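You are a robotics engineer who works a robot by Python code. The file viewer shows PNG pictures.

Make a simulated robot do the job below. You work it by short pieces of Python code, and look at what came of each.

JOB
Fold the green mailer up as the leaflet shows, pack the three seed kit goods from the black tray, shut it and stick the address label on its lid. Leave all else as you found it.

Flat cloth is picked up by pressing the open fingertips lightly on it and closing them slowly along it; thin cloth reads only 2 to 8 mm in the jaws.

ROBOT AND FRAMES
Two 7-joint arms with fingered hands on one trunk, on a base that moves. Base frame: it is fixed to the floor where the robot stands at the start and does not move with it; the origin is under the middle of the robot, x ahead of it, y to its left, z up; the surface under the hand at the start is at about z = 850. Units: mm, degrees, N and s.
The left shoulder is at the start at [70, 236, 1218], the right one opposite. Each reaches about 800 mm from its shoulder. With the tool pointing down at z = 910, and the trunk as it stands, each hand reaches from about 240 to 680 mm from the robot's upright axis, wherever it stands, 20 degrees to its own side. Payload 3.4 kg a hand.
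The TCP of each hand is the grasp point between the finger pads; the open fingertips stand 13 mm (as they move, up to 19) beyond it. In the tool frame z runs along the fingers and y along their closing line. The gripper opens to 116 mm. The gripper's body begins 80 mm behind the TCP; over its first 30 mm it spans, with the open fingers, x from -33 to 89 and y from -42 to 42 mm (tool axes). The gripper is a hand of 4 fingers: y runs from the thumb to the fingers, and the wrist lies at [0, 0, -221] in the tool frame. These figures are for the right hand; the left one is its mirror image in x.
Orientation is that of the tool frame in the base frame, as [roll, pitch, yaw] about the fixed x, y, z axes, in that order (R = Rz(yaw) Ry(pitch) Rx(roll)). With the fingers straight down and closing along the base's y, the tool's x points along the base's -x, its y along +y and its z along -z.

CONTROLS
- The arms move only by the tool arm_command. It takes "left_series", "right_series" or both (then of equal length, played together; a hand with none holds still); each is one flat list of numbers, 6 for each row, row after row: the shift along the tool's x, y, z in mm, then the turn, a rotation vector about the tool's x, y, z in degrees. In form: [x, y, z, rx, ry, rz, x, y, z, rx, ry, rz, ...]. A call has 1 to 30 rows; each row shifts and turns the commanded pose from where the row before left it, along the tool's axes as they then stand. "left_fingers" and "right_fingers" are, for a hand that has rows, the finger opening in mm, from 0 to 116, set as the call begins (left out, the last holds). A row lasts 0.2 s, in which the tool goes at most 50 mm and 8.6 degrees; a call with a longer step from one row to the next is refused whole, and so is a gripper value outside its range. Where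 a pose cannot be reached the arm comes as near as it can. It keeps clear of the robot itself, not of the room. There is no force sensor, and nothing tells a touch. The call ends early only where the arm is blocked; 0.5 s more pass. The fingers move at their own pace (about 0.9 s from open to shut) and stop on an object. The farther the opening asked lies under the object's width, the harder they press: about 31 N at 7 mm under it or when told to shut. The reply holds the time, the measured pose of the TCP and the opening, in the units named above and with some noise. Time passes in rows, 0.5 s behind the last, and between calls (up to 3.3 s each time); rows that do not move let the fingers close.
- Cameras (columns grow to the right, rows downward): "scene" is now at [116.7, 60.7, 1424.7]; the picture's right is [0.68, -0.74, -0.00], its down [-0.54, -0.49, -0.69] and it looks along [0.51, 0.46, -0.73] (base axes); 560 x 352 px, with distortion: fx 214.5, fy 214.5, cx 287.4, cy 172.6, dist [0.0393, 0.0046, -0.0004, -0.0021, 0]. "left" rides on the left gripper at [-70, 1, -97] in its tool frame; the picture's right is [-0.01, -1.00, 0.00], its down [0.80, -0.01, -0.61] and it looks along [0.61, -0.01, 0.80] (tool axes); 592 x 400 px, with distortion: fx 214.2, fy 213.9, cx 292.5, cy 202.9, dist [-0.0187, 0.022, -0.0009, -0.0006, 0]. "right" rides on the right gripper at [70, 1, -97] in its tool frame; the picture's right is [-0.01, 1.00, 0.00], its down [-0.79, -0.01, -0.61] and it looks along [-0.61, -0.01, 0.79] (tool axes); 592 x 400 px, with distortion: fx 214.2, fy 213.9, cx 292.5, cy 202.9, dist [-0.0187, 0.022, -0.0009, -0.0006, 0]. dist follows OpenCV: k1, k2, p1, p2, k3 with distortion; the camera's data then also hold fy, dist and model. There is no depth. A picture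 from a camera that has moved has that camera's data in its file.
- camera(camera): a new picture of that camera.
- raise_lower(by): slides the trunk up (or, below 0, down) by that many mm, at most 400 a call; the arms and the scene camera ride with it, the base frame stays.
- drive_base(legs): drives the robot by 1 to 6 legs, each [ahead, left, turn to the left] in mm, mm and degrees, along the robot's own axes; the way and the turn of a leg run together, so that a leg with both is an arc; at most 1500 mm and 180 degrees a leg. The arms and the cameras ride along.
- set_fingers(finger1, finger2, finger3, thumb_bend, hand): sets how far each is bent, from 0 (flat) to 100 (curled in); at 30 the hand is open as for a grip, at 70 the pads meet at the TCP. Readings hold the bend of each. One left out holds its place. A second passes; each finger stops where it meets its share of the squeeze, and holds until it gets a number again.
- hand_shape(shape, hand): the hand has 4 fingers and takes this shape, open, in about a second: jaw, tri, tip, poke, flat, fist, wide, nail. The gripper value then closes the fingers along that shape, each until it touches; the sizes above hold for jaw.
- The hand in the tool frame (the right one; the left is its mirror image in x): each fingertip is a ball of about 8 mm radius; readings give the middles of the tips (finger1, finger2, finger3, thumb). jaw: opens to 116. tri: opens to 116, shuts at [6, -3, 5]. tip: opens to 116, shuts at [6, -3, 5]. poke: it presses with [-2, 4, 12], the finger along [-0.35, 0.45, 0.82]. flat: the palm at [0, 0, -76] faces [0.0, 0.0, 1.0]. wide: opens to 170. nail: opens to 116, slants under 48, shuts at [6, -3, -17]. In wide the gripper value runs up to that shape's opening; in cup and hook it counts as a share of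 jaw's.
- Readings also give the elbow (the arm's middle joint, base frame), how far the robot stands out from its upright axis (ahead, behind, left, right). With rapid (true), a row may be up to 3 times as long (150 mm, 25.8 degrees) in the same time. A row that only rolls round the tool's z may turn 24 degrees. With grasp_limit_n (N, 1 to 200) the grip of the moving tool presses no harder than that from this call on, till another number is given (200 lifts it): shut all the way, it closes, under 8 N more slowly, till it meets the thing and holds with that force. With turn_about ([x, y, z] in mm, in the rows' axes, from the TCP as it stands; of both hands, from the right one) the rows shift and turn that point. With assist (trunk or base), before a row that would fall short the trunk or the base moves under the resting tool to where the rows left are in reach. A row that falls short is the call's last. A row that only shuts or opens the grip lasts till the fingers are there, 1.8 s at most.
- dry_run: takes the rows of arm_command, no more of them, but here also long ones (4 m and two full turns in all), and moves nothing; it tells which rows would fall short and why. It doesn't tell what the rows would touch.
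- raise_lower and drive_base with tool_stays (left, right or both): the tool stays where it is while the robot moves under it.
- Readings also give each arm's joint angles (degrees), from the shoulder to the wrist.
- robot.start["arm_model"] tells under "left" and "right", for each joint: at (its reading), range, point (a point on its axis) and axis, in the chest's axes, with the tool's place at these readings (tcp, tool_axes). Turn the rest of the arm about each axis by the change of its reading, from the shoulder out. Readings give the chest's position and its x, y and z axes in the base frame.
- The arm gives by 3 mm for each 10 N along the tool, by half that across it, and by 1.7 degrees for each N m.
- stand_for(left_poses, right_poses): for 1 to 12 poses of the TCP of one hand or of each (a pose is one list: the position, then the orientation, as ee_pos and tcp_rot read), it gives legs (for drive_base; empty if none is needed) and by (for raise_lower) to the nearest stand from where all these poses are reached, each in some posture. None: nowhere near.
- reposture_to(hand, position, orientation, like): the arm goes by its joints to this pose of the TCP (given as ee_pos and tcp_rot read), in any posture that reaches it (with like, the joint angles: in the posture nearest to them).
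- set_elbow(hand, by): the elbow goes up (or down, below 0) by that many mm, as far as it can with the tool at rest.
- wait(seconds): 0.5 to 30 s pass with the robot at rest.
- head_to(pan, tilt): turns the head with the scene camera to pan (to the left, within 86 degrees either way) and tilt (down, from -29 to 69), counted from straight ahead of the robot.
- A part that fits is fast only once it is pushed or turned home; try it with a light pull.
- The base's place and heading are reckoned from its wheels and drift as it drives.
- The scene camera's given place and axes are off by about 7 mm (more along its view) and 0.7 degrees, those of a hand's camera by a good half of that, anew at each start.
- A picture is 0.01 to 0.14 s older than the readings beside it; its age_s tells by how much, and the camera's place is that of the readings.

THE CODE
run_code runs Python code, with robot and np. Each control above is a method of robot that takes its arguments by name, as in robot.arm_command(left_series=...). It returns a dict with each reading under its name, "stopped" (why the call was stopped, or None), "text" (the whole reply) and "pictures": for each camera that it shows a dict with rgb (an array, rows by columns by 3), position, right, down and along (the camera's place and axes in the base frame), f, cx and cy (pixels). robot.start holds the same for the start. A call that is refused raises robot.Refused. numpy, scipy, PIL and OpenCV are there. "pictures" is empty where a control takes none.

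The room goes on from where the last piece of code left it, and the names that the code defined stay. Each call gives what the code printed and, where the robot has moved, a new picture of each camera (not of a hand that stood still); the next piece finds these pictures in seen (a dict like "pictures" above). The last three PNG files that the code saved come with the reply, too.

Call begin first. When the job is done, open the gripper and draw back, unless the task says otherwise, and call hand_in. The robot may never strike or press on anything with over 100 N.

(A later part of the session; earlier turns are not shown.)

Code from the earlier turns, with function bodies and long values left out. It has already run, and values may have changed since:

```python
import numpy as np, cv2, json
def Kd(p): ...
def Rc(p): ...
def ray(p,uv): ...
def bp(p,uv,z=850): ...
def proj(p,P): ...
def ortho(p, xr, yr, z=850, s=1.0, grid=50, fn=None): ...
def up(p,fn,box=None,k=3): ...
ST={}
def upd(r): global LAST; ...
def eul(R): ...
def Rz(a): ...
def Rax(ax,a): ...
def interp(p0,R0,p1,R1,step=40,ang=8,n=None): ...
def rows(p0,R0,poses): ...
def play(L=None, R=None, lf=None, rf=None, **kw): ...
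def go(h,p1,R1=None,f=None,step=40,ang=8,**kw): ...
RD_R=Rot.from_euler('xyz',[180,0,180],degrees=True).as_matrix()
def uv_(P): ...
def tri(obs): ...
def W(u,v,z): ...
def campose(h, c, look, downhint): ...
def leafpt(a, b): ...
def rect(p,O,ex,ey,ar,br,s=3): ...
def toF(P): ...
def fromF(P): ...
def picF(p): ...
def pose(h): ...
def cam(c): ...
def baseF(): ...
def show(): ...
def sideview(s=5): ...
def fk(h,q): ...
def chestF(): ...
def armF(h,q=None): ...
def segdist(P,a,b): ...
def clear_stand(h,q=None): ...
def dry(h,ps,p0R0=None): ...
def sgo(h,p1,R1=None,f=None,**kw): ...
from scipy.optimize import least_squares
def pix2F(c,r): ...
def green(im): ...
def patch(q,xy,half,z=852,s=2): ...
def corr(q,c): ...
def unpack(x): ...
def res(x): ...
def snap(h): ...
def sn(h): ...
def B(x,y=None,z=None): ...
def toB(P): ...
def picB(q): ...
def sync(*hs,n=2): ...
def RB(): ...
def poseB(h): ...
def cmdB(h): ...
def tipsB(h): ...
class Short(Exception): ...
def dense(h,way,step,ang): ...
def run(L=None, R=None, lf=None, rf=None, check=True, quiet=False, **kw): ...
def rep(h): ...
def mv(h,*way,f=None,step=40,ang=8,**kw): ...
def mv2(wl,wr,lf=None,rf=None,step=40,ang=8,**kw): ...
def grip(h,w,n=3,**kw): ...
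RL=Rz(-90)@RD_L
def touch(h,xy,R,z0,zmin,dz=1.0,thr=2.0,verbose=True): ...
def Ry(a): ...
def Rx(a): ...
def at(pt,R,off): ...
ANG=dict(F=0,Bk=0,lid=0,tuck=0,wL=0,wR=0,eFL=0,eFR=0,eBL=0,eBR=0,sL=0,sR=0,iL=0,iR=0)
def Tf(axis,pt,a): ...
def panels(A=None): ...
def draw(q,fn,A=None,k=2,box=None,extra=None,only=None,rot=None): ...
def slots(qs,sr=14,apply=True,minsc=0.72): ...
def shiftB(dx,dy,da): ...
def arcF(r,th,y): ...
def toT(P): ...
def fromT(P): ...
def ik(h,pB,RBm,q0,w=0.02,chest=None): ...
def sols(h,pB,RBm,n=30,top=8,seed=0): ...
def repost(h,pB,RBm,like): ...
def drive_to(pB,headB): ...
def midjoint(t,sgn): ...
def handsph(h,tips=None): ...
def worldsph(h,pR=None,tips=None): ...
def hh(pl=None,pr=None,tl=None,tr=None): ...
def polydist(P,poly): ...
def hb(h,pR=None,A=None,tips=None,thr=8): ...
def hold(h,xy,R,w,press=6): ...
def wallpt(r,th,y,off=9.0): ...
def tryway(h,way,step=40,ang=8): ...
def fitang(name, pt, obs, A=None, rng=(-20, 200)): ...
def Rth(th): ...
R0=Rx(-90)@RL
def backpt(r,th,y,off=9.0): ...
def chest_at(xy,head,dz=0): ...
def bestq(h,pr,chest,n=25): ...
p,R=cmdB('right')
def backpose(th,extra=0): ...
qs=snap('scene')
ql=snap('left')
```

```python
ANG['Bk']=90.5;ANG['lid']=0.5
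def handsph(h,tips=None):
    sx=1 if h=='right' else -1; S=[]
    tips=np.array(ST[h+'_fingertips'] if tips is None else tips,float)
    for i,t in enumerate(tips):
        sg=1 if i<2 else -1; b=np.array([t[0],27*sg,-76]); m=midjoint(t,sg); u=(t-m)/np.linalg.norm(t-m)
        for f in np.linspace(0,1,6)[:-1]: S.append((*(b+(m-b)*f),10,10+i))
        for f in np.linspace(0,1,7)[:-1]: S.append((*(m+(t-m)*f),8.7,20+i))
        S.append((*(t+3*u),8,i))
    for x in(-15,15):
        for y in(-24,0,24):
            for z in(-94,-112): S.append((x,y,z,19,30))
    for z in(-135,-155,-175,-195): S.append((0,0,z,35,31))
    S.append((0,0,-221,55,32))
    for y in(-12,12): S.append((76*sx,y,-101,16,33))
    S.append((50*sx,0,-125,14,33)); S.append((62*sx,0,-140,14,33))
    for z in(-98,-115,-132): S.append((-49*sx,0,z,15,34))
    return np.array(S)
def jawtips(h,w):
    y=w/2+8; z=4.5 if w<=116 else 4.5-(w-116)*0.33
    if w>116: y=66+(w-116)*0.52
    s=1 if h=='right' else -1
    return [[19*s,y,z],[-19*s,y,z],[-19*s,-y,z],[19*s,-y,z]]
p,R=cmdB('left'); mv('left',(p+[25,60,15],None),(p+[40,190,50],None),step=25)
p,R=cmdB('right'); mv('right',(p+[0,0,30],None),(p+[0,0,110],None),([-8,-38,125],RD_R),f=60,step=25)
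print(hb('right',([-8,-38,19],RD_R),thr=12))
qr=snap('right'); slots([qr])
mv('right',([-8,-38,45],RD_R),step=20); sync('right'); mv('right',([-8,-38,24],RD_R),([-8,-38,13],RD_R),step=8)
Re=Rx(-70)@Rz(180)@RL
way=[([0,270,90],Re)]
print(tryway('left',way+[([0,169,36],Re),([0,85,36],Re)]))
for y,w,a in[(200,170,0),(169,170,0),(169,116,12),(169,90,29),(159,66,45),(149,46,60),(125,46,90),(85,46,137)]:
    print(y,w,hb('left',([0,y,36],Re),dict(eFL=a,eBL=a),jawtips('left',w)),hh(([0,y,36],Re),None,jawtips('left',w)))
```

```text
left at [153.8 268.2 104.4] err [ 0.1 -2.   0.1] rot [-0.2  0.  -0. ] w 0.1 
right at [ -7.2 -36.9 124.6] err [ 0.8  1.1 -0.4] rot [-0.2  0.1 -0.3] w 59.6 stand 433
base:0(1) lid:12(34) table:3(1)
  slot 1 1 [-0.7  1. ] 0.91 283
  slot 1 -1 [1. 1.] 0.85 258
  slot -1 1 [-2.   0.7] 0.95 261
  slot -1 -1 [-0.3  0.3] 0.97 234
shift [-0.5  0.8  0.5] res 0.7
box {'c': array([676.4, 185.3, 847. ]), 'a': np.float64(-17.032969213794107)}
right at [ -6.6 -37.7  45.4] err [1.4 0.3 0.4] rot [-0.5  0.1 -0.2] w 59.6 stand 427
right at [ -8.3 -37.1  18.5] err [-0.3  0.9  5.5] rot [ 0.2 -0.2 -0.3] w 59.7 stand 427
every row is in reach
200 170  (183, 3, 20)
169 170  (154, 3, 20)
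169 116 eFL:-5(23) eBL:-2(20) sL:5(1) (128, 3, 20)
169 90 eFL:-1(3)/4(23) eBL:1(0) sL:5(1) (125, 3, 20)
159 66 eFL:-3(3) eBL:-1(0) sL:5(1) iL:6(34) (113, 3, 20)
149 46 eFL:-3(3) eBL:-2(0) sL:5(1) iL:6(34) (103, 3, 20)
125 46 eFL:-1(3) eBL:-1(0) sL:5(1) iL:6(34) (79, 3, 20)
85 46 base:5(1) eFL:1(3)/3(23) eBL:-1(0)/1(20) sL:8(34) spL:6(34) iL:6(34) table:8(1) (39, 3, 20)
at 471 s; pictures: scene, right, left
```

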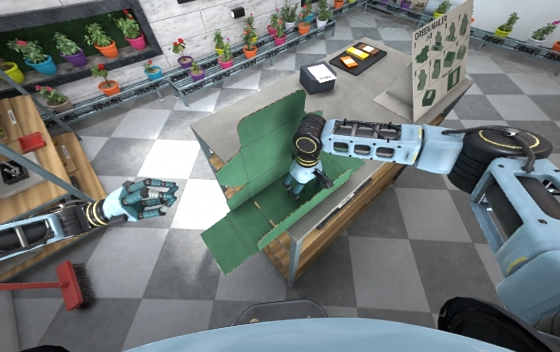

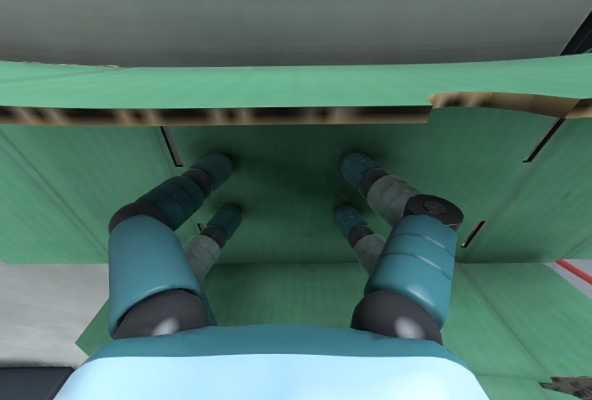

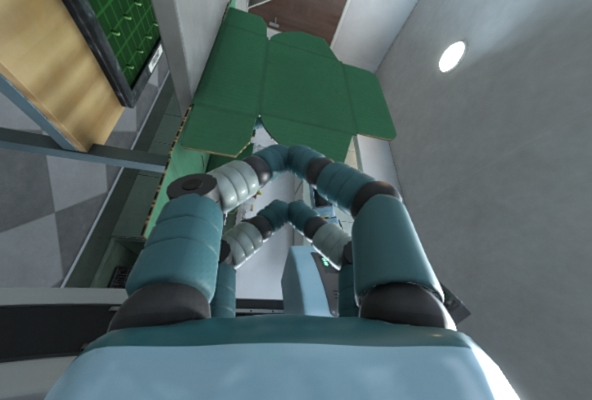

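```python
mv('left',([0,270,90],Re),step=25)
upd(robot.hand_shape(shape='wide',hand='left'))
mv('left',([0,215,37],Re),step=20); sync('left')
mv('left',([0,168,37],Re),step=12); print(tipsB('left'))
draw(snap('left'),'a.png')
grip('left',120,n=3,grasp_limit_n=20); grip('left',90,n=3)
mv('left',([0,163,37],Re),([0,158,37],Re),f=66); mv('left',([0,153,37],Re),([0,148,37],Re),f=46)
print(tipsB('left'))
draw(snap('left'),'b.png',dict(eFL=60,eBL=60));
```

```text
left at [ -0.1 269.8  90.6] err [-0.1 -0.2  0.6] rot [-0.3 -0.1  0.4] w 0.1 
left at [ -1.2 213.3  37. ] err [-1.2 -1.7  0. ] rot [-0.4  0.1  0.3] w 170.0 
left at [  0.8 168.5  38. ] err [0.8 0.5 1. ] rot [ 0.1 -0.2  0.3] w 170.0 
[[ 94.4 174.3  60.9]
 [ 95.7 188.2  24.9]
 [-93.7 187.1  24. ]
 [-94.1 174.4  59.6]]
left at [  1.3 169.1  37.7] err [1.3 1.1 0.7] rot [ 0.1 -0.2 -0.1] w 119.6 
left at [  1.2 169.6  37.8] err [1.2 1.6 0.8] rot [ 0.1 -0.2 -0.3] w 79.1 
left at [  1.7 159.5  37.2] err [1.7 1.5 0.2] rot [ 0.1 -0.1 -0.2] w 62.6 
left at [  1.7 148.9  36.9] err [ 1.7  0.9 -0.1] rot [ 0.2 -0.1 -0.2] w 46.4 
[[ 39.8 137.1  53.8]
 [ 30.2 150.6  18.4]
 [-24.8 151.9  17.2]
 [-28.1 138.6  53.2]]
at 489 s; pictures: scene, left, a.png, b.png
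```

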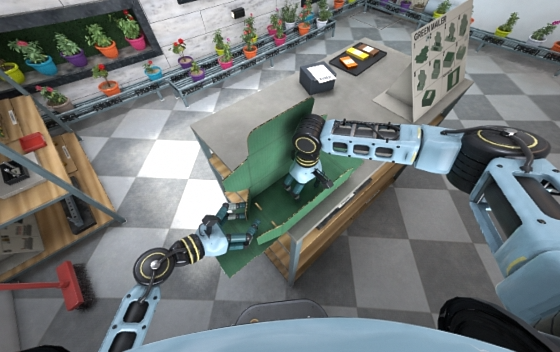

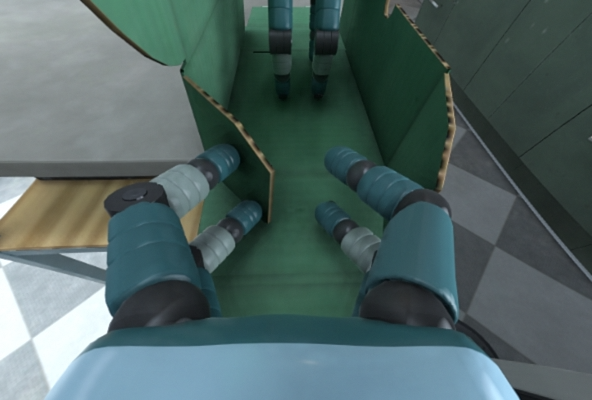

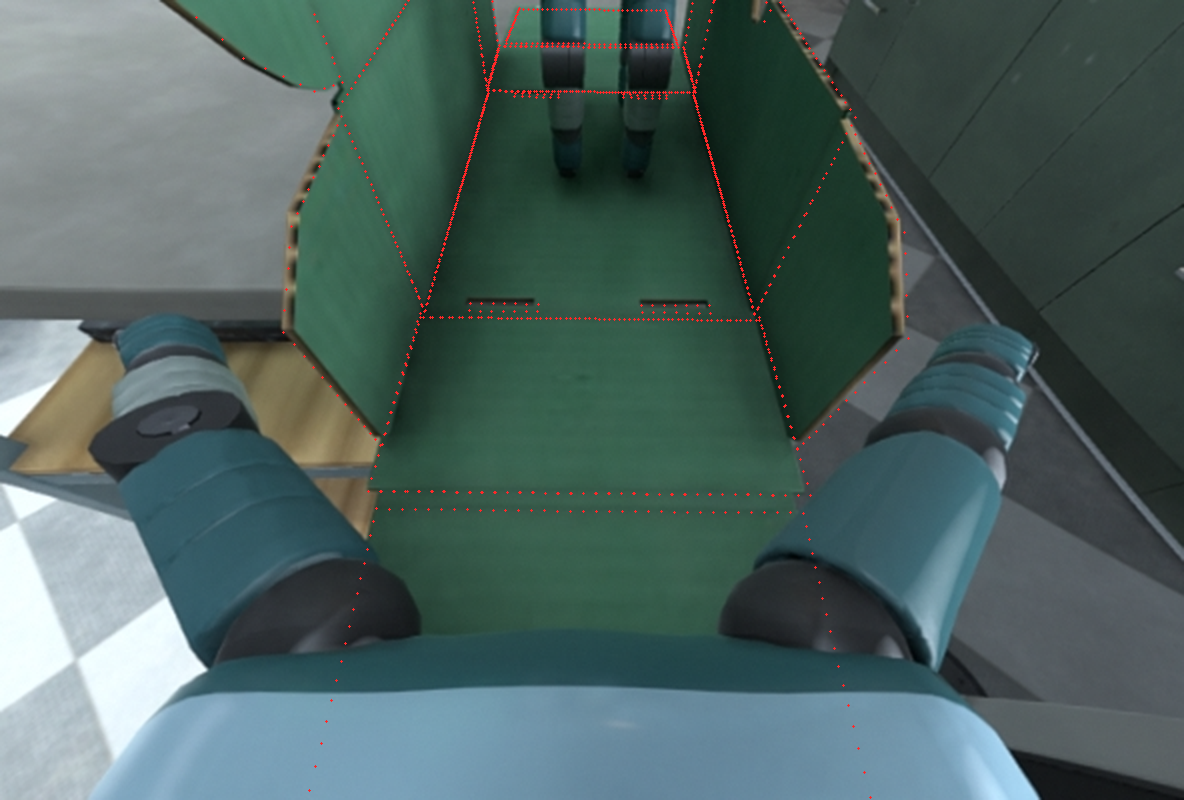

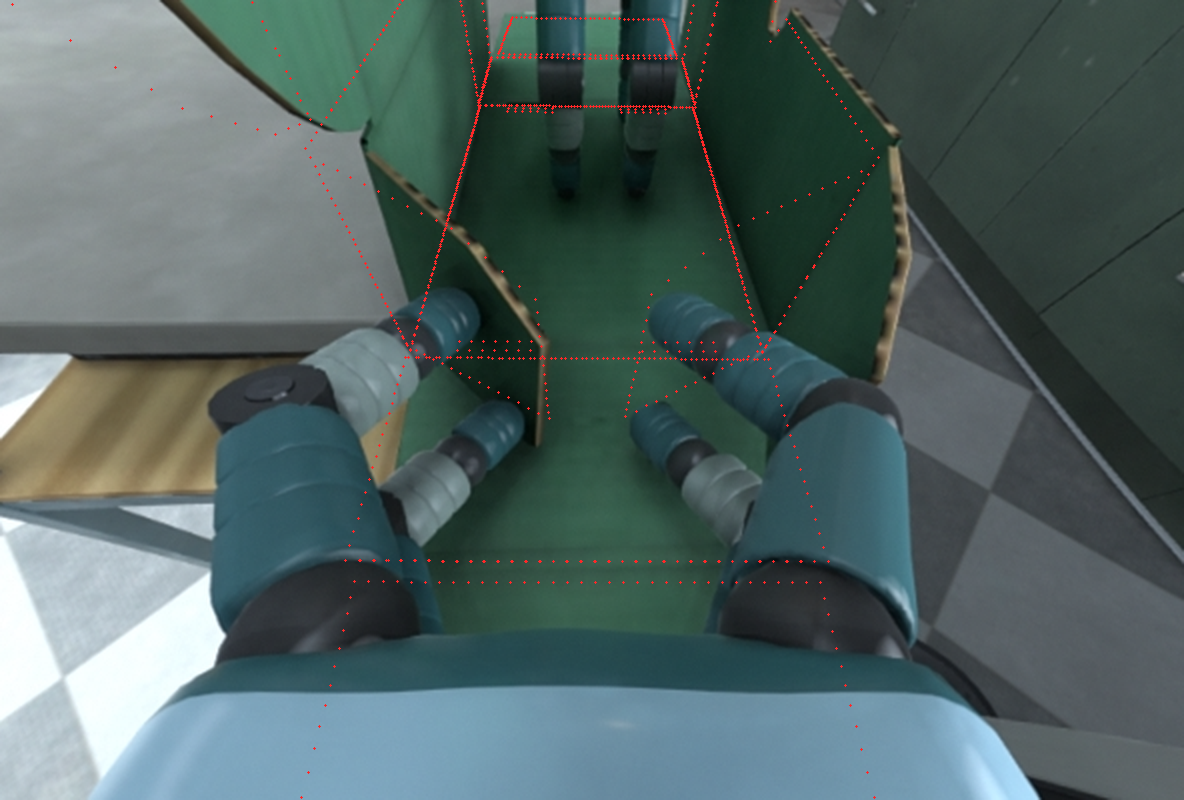

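```python
mv('left',([-3,135,37],Re),([-4,120,37],Re),step=6); print(tipsB('left'))
draw(snap('left'),'a.png',dict(eBL=90));
mv('left',([-3,88,37],Re),step=6); print(tipsB('left'))
draw(snap('left'),'b.png',dict(eBL=135));
```

```text
left at [ -1.7 120.7  37.8] err [2.3 0.7 0.8] rot [ 0.1 -0.1 -0.2] w 44.4 
[[ 24.4 110.6  53.1]
 [ 29.7 121.9  18.4]
 [-32.4 123.2  19.4]
 [-33.1 110.3  54. ]]
left at [-1.3 89.4 37.6] err [1.7 1.4 0.6] rot [-0.  -0.2 -0.3] w 45.9 
[[ 29.8  78.5  53.2]
 [ 30.2  90.5  18.2]
 [-31.9  91.9  19.2]
 [-32.7  79.1  53.8]]
at 493 s; pictures: scene, left, a.png, b.png
```

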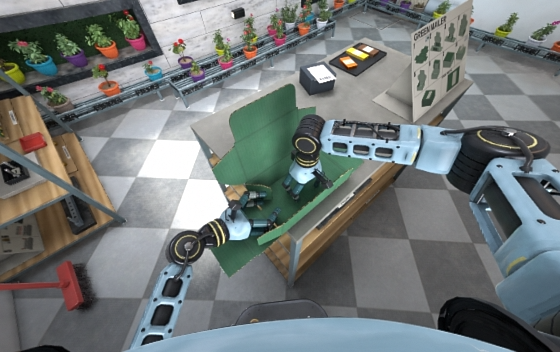

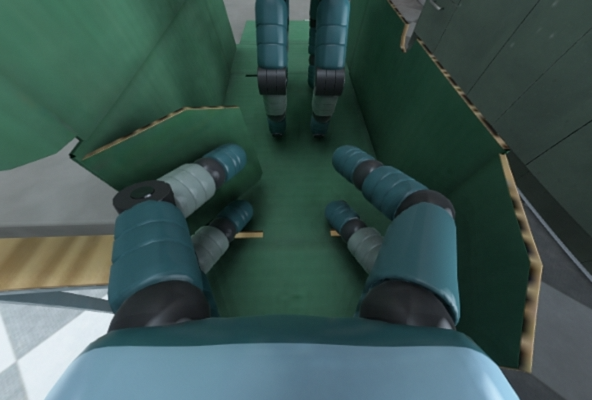

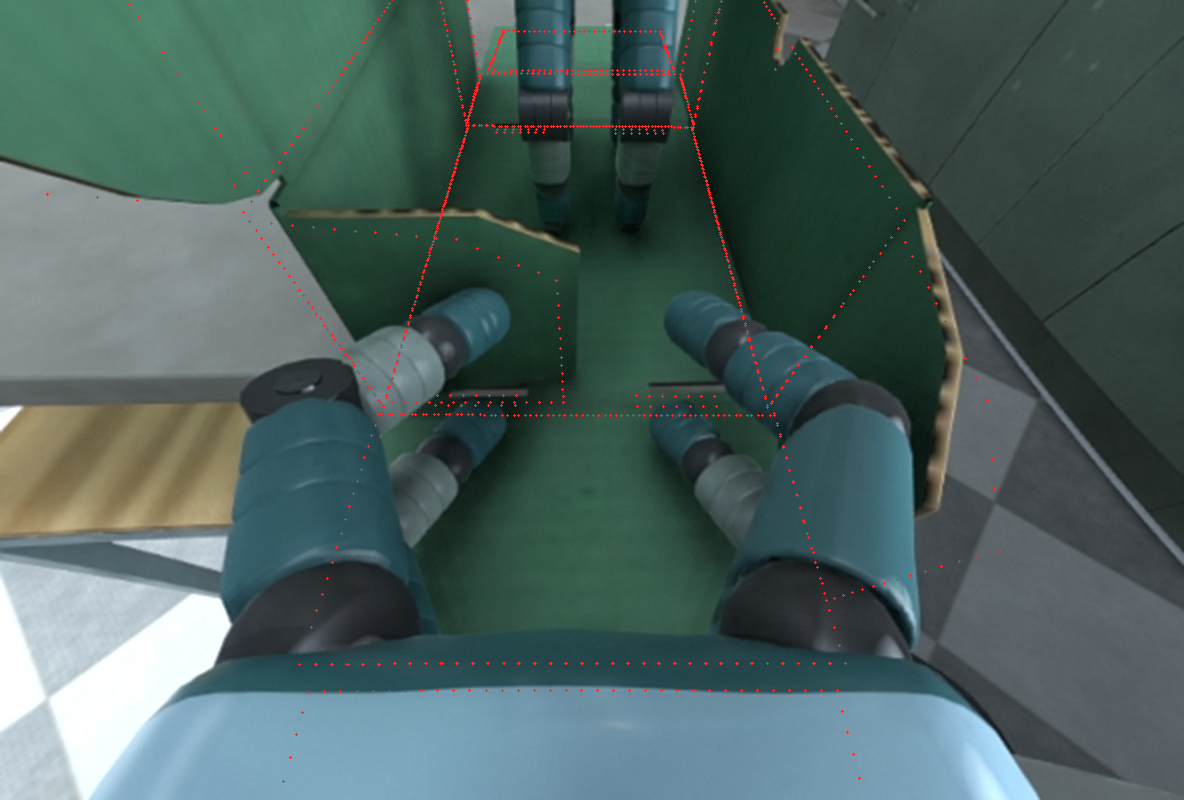

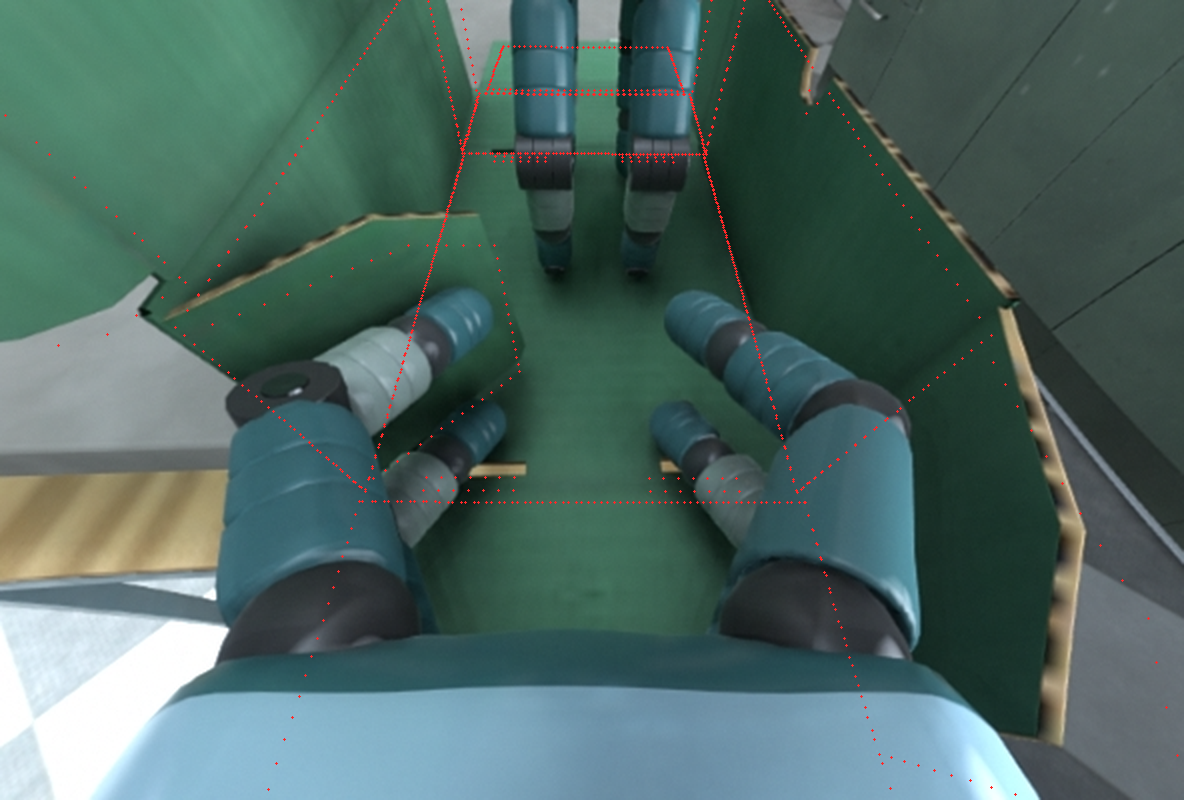

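```python
def fit(obs,names,apply=True,A0=None):
    # obs: (pic,panel,vertex,uv at 2x or as given/k)
    A0={**ANG,**(A0 or {})}
    x0=np.array([0 if n in('dx','dy','da','dz') else A0[n] for n in names],float)
    def f(x):
        d=dict(zip(names,x)); A={**A0,**{k:v for k,v in d.items() if k in ANG}}; P=panels(A); out=[]
        for q,pn,vi,uv in obs:
            X=P[pn][vi]@Rz(d.get('da',0)).T+[d.get('dx',0),d.get('dy',0),d.get('dz',0)]
            out+=list(proj(q,B(X))[0]-np.array(uv))
        return np.r_[out,0.01*(x-x0)]
    s=least_squares(f,x0,loss='soft_l1'); d=dict(zip(names,np.round(s.x,1))); print({k:float(v) for k,v in d.items()},'res',np.round(s.fun[:2*len(obs)],1))
    if apply:
        for k,v in d.items():
            if k in ANG: ANG[k]=float(v)
        if 'dx' in d or 'dy' in d: shiftB(d.get('dx',0),d.get('dy',0),d.get('da',0))
    return d
mv('left',([-2,79,37],Re),step=5); Qa=snap('left'); draw(Qa,'a.png',dict(eBL=140))
mv('left',([-2,130,37],Re),([-2,200,42],Re),step=12)
ql=snap('left'); slots([ql,snap('right')],minsc=0.6,apply=False); draw(ql,'b.png',dict(eBL=90));
```

```text
left at [-0.3 80.6 36.9] err [ 1.7  1.6 -0.1] rot [-0.  -0.2 -0.3] w 45.4 
left at [  0.1 199.8  43.8] err [ 2.1 -0.2  1.8] rot [ 0.1 -0.1 -0.4] w 45.6 
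  slot 1 1 [-2.7 -4.7] 0.92 220
  slot -1 1 [-5.  -6.7] 0.93 220
  slot 1 1 [-6.  -2.3] 0.87 214
  slot -1 1 [-6.3 -4. ] 0.94 183
  slot -1 -1 [-2.  -3.7] 0.95 139
shift [-3.7 -3.8  0.9] res 2.7
at 497 s; pictures: scene, left, a.png, b.png
```

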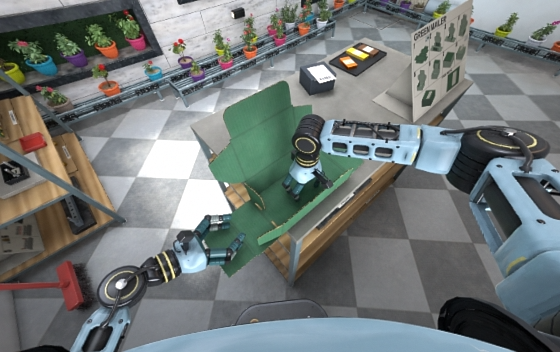

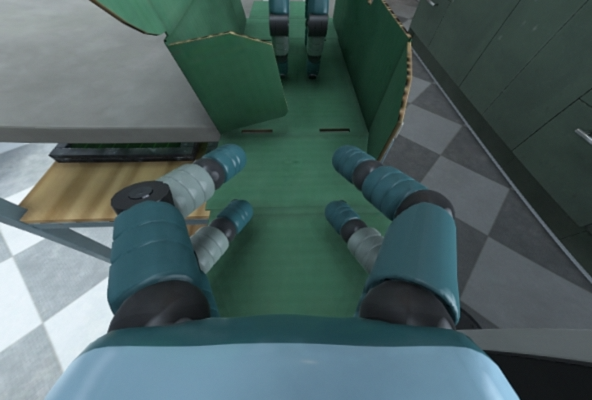

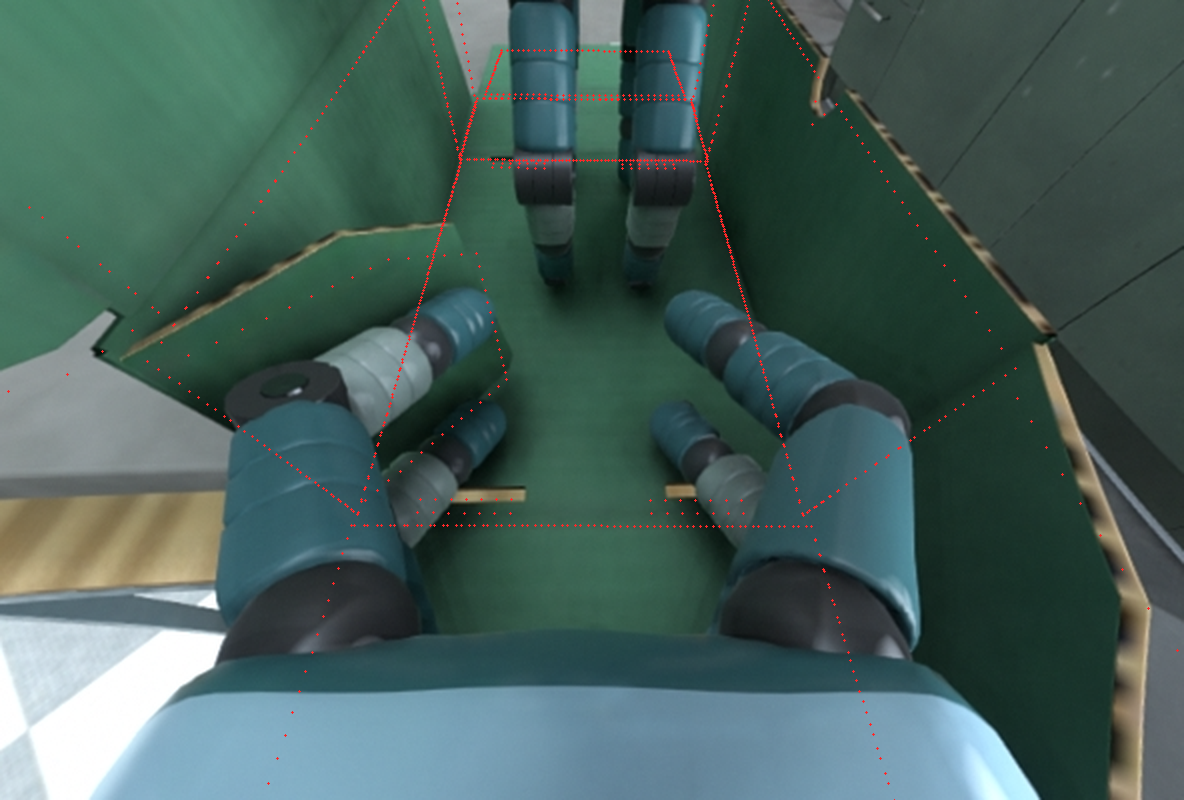

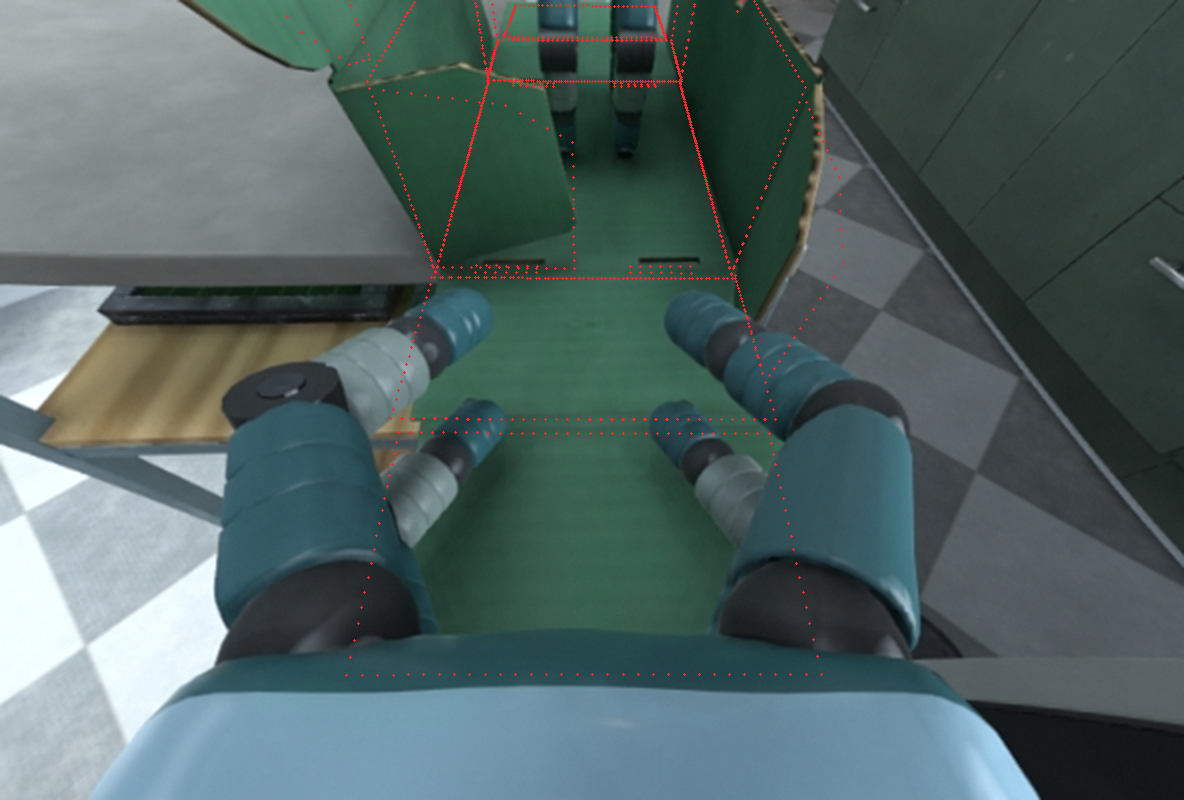

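```python
shiftB(-3.7,-4.5,0.9)
k=2
fit([(ql,'Bk',1,np.array([331,82])/k),(ql,'eBL',1,np.array([572,229])/k),(ql,'eBL',2,np.array([543,86])/k),(ql,'eBL',3,np.array([462,66])/k),(ql,'F',1,np.array([818,72])/k),(ql,'eFL',2,np.array([803,245])/k)],['Bk','eBL','F','eFL'],A0=dict(eBL=90))
mv('left',([-25,215,40],Re),f=116)
mv('left',([-35,200,37],Re),([-35,152,37],Re),step=10); print(tipsB('left'),hb('left'))
draw(snap('left'),'a.png');
```

```text
box {'c': array([671.5, 182. , 847. ]), 'a': np.float64(-16.13296921379411)}
{'Bk': 76.7, 'eBL': 92.5, 'F': 88.1, 'eFL': 13.8} res [ 0.2  0.3  3.3 -0.3 -1.7  0.3  0.5 -0.  -0.2  3.5  0.1 -0.4]
left at [-23.4 215.3  41.7] err [1.6 0.3 1.7] rot [-0.  -0.2 -0.2] w 116.1 
left at [-34.  153.1  37.2] err [1.  1.1 0.2] rot [-0.  -0.1 -0.2] w 116.1 
[[  31.9  141.4   53.7]
 [  32.   154.9   18.3]
 [-100.4  155.5   17.4]
 [-100.2  142.2   52.9]] sL:7(1) iL:7(34)
at 500 s; pictures: scene, left, a.png
```

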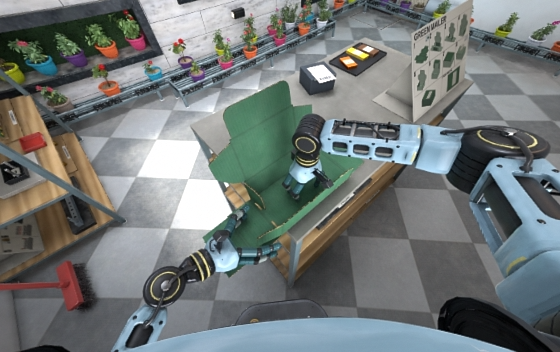

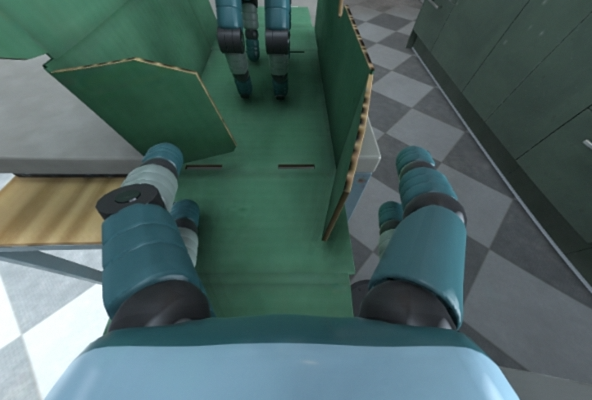

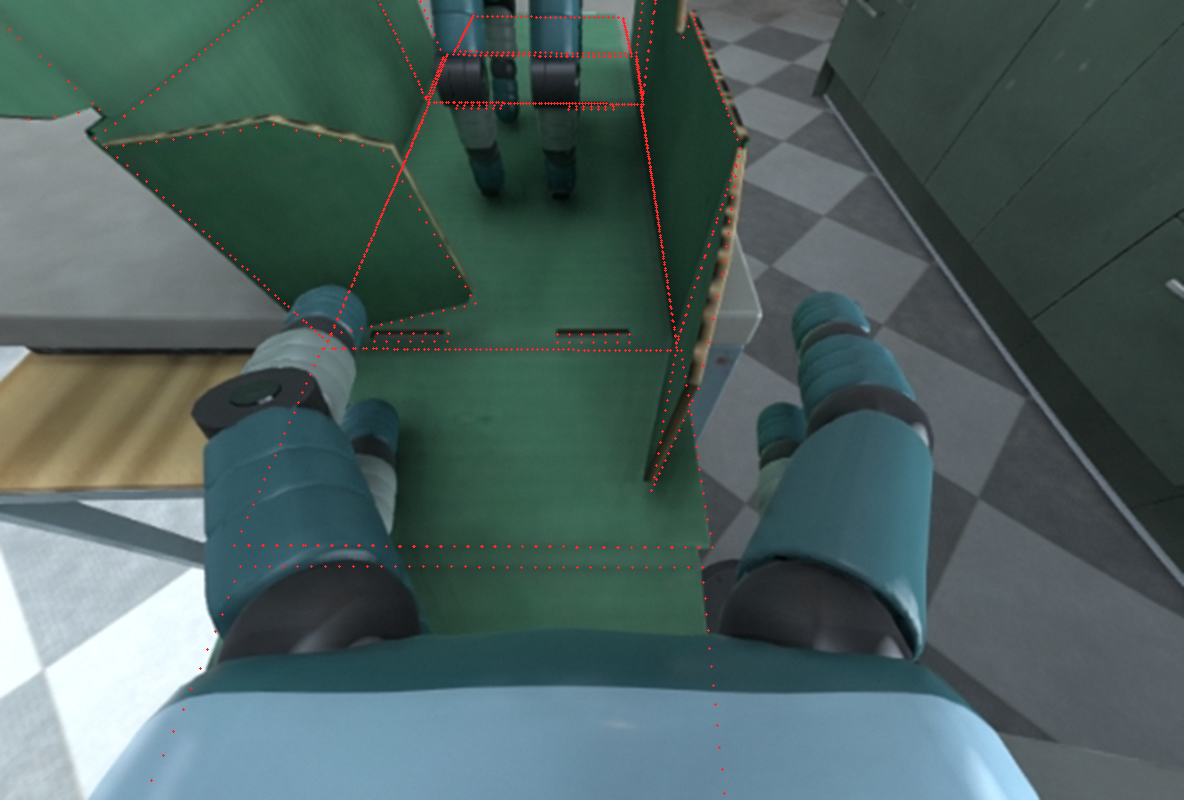

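```python
upd(robot.hand_shape(shape='jaw',hand='left'))
mv('left',([-15,154,37],Re),([0,152,37],Re),([12,146,37],Re),([24,137,37],Re),([31,126,37],Re),step=6)
print(tipsB('left')); draw(snap('left'),'a.png',dict(eFL=80));
mv('left',([25,150,37],Re),([0,165,37],Re),step=12)
upd(robot.set_fingers(finger1=45,finger2=50,finger3=55,thumb_bend=86,hand='left')); print(ST['left_fingertips'],tipsB('left'))
draw(snap('left'),'b.png',dict(eFL=50));
```

```text
left at [ 32.4 128.2  37.2] err [1.4 2.2 0.2] rot [-0.1 -0.2 -0.5] w 114.9 
[[ 98.2 116.2  53.9]
 [ 98.5 129.6  18.4]
 [-33.9 131.   17.3]
 [-31.2 117.5  53.2]]
left at [  1.3 165.7  38.2] err [1.3 0.7 1.2] rot [ 0.1 -0.2 -0.1] w 115.6 
[[-19.1, 54.9, 6.7], [19.2, 50.1, 6.5], [19.1, -45.0, 9.1], [-18.1, 9.4, -5.7]] [[ 56.2 152.8  54. ]
 [ 51.5 166.1  18.1]
 [-43.6 163.9  17. ]
 [ 10.7 164.9  57.2]]
at 508 s; pictures: scene, left, a.png, b.png
```

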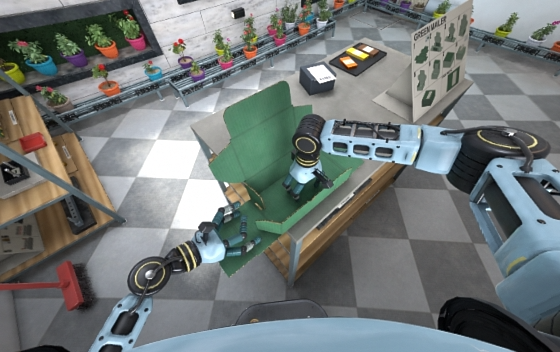

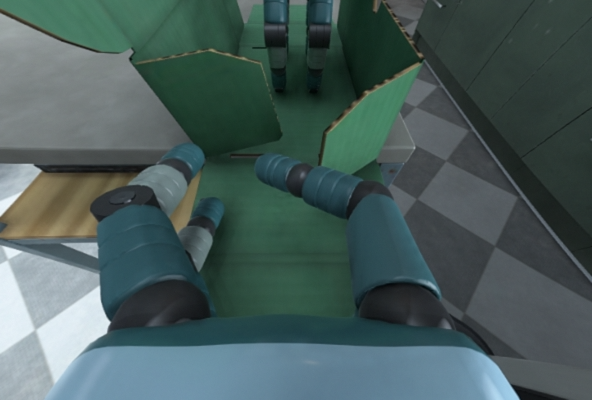

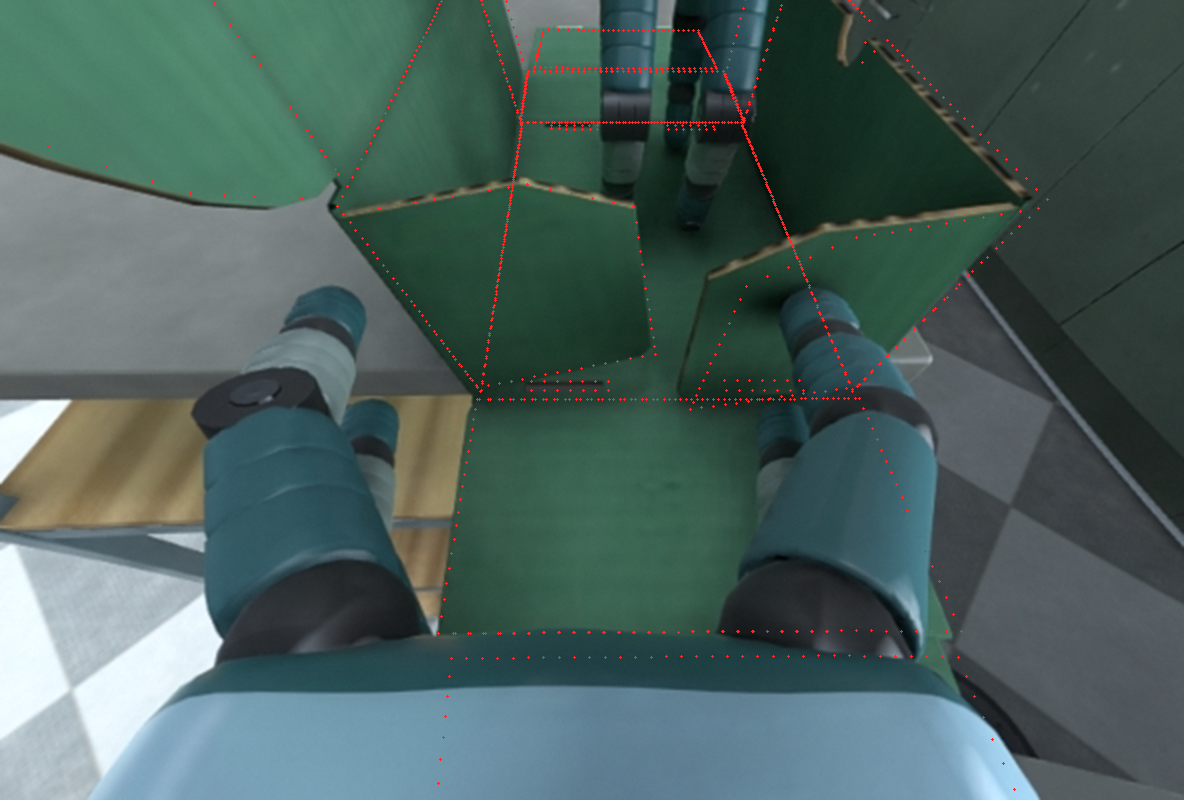

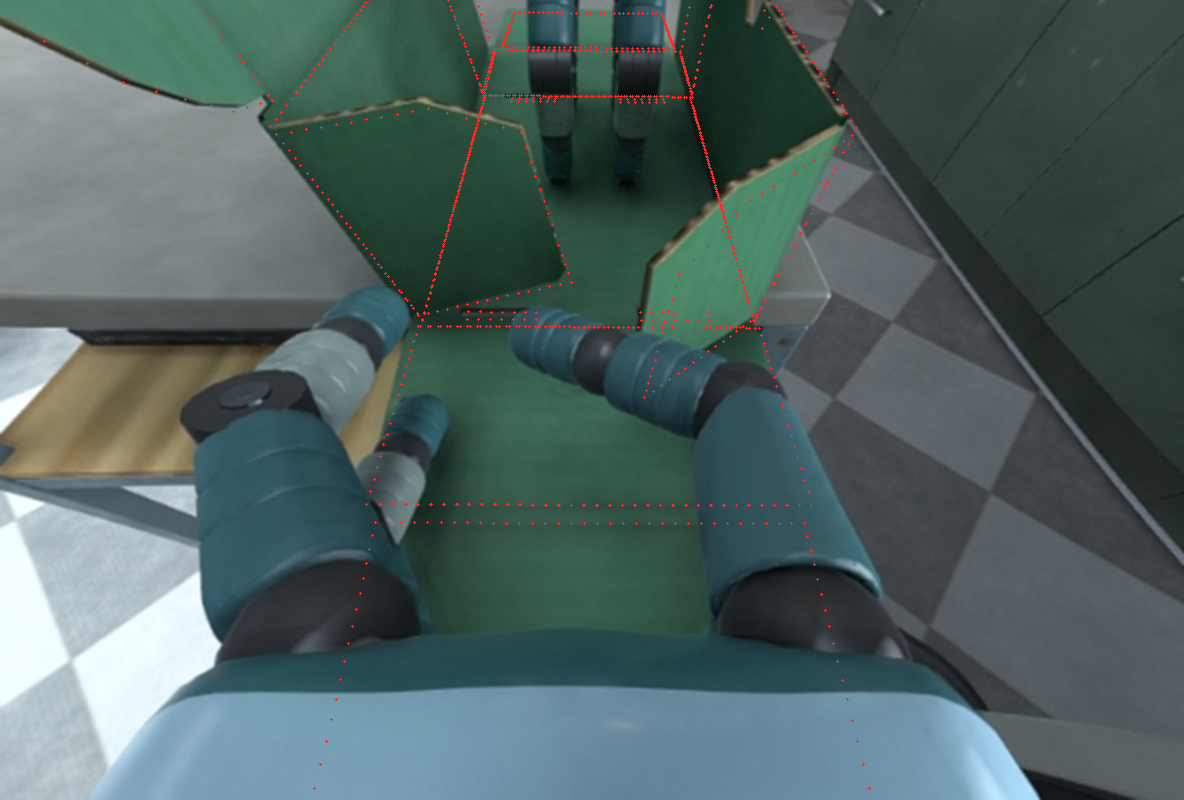

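```python
upd(robot.set_fingers(finger1=5,finger2=5,finger3=55,thumb_bend=86,hand='left')); upd(robot.wait(seconds=1)); print(ST['left_fingertips'])
T3=np.array(ST['left_fingertips'][2])+[0,1,2]
def earpt(phi,sx,sy,r=52,z=17,off=9):
    f=np.radians(phi); return np.array([sx*(71-r*np.sin(f)+off*np.cos(f)),sy*(104+r*np.cos(f)+off*np.sin(f)),z])
def earposeFL(phi): return at(earpt(phi,-1,1),Rz(-np.interp(phi,[40,90,140],[8,22,26]))@Re,T3)
for phi in (40,60,90,115,140): print(phi,earposeFL(phi)[0],hb('left',earposeFL(phi),dict(eFL=max(phi,52))),hh(earposeFL(phi)))
print(tryway('left',[earposeFL(p) for p in range(40,141,10)]))
```

```text
[[-18.8, 87.1, -8.4], [19.1, 88.0, -8.2], [19.9, -29.6, 5.0], [-17.9, 12.3, -8.2]]
40 [-16.2 145.4  38.1] eFL:1(23) sL:6(2) (107, 3, 21)
60 [ -2.7 130.8  38.1] Bk:-4(0) eFL:-1(2)/1(23) eBL:-4(0) sL:6(2) (90, 3, 21)
90 [  7.4 102.1  38.1] base:7(2) Bk:-9(20) lid:2(20) eFL:-1(2) eBL:-6(20) wL:5(20) sL:6(2) (59, 3, 21)
115 [ 6.  78.3 38.1] base:6(2) Bk:-9(20) lid:0(20) eFL:-0(2) eBL:-10(10) wL:4(10) (35, 3, 21)
140 [-5.1 57.2 38.1] base:6(2) Bk:-9(21) eFL:0(2) eBL:-9(10) (14, 3, 21)
every row is in reach
at 511 s; pictures: scene, left
```

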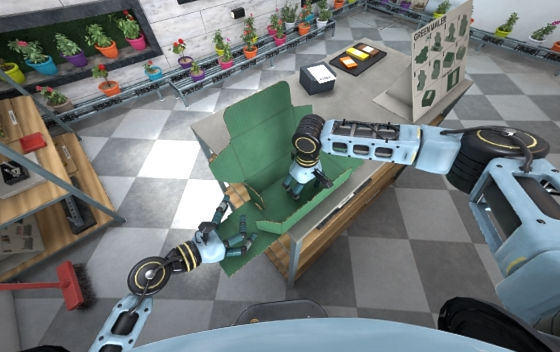

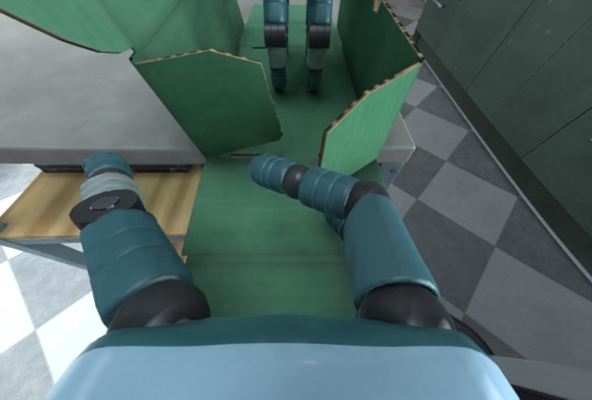

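```python
upd(robot.set_fingers(finger1=0,finger2=0,finger3=47,thumb_bend=86,hand='left')); upd(robot.wait(seconds=1)); print(ST['left_fingertips'])
T3=np.array(ST['left_fingertips'][2])+[0,1,2]
def earposeFL(phi): return at(earpt(phi,-1,1),Rz(np.interp(phi,[40,90,140],[0,12,19]))@Re,T3)
for phi in (40,60,90,115,130,140): print(phi,earposeFL(phi)[0],hb('left',earposeFL(phi),dict(eFL=max(phi,52))),hh(earposeFL(phi)))
print(tryway('left',[earposeFL(p) for p in range(40,141,10)]))
```

```text
[[-19.6, 92.1, -11.9], [19.5, 91.9, -10.7], [19.1, -40.4, 4.7], [-17.9, 12.3, -8.2]]
40 [ -5.1 149.4  37.2] sL:6(2) iL:7(34) (112, 3, 21)
60 [  8.8 140.9  37.2] eFL:-1(2) sL:6(2) iL:7(34) (105, 3, 21)
90 [ 19.6 121.   37.2] base:7(2) eFL:-1(2) sL:6(2) iL:7(34) (82, 2, 20)
115 [ 18.  100.5  37.2] base:6(2) eFL:-0(2) eBL:-6(3)/-4(23) iL:7(34) (60, 2, 20)
130 [12.2 89.2 37.2] base:6(2) eFL:0(2)/2(22) eBL:-4(23) spL:7(34) iL:7(34) (48, 2, 20)
140 [ 6.6 82.6 37.2] base:6(2) F:4(22) Bk:7(0) eFL:0(22) eBL:4(23) sL:7(34) spL:7(34) (41, 2, 20)
every row is in reach
at 513 s; pictures: scene, left
```

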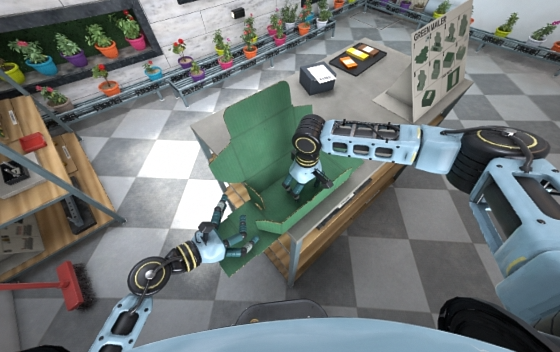

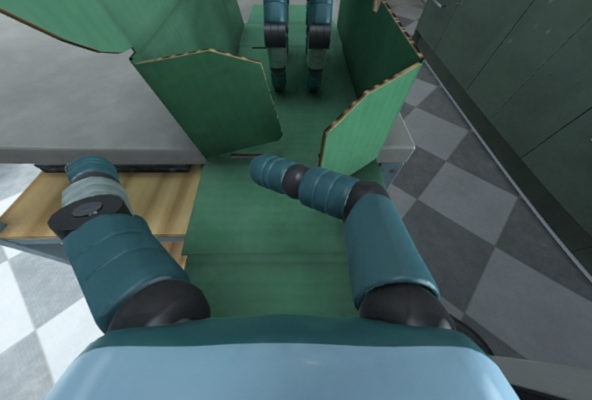

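```python
upd(robot.set_fingers(thumb_bend=100,hand='left')); upd(robot.wait(seconds=1)); print(ST['left_fingertips'])
for phi in (90,115,130,140): print(phi,hb('left',earposeFL(phi),dict(eFL=max(phi,52))))
mv('left',*[earposeFL(p) for p in range(40,141,10)],step=10)
draw(snap('left'),'a.png',dict(eFL=140))
mv('left',*[earposeFL(p) for p in range(130,59,-10)],([0,175,40],Re),step=12)
ql=snap('left'); slots([ql,snap('right')],minsc=0.6,apply=False); draw(ql,'b.png',dict(eFL=92));
```

```text
[[-19.6, 92.1, -11.9], [19.5, 91.9, -10.7], [19.1, -40.4, 4.7], [-18.5, 24.5, -22.3]]
90 base:7(2) eFL:-1(2) sL:6(2) iL:7(34)
115 base:6(2) eFL:-0(2) iL:7(34)
130 base:6(2) eFL:0(2)/2(22) eBL:-2(23) spL:7(34) iL:7(34)
140 base:6(2) F:4(22) Bk:7(0) eFL:0(22) eBL:-7(23) sL:7(34) spL:7(34)
left at [ 9.9 83.9 38.5] err [3.3 1.4 1.3] rot [ 0.1 -0.1  0. ] w 53.1 
left at [  0.4 176.6  40.2] err [0.4 1.6 0.2] rot [ 0.3 -0.   0.1] w 52.9 
  slot 1 1 [ 2.7 -1. ] 0.94 199
  slot -1 1 [ 1.3 -1.3] 0.92 199
  slot 1 1 [1.  2.3] 0.89 209
  slot -1 1 [0.7 2.3] 0.78 178
  slot -1 -1 [1.  1.3] 0.96 142
shift [ 1.1  1.  -0.1] res 2.4
at 521 s; pictures: scene, left, a.png, b.png
```

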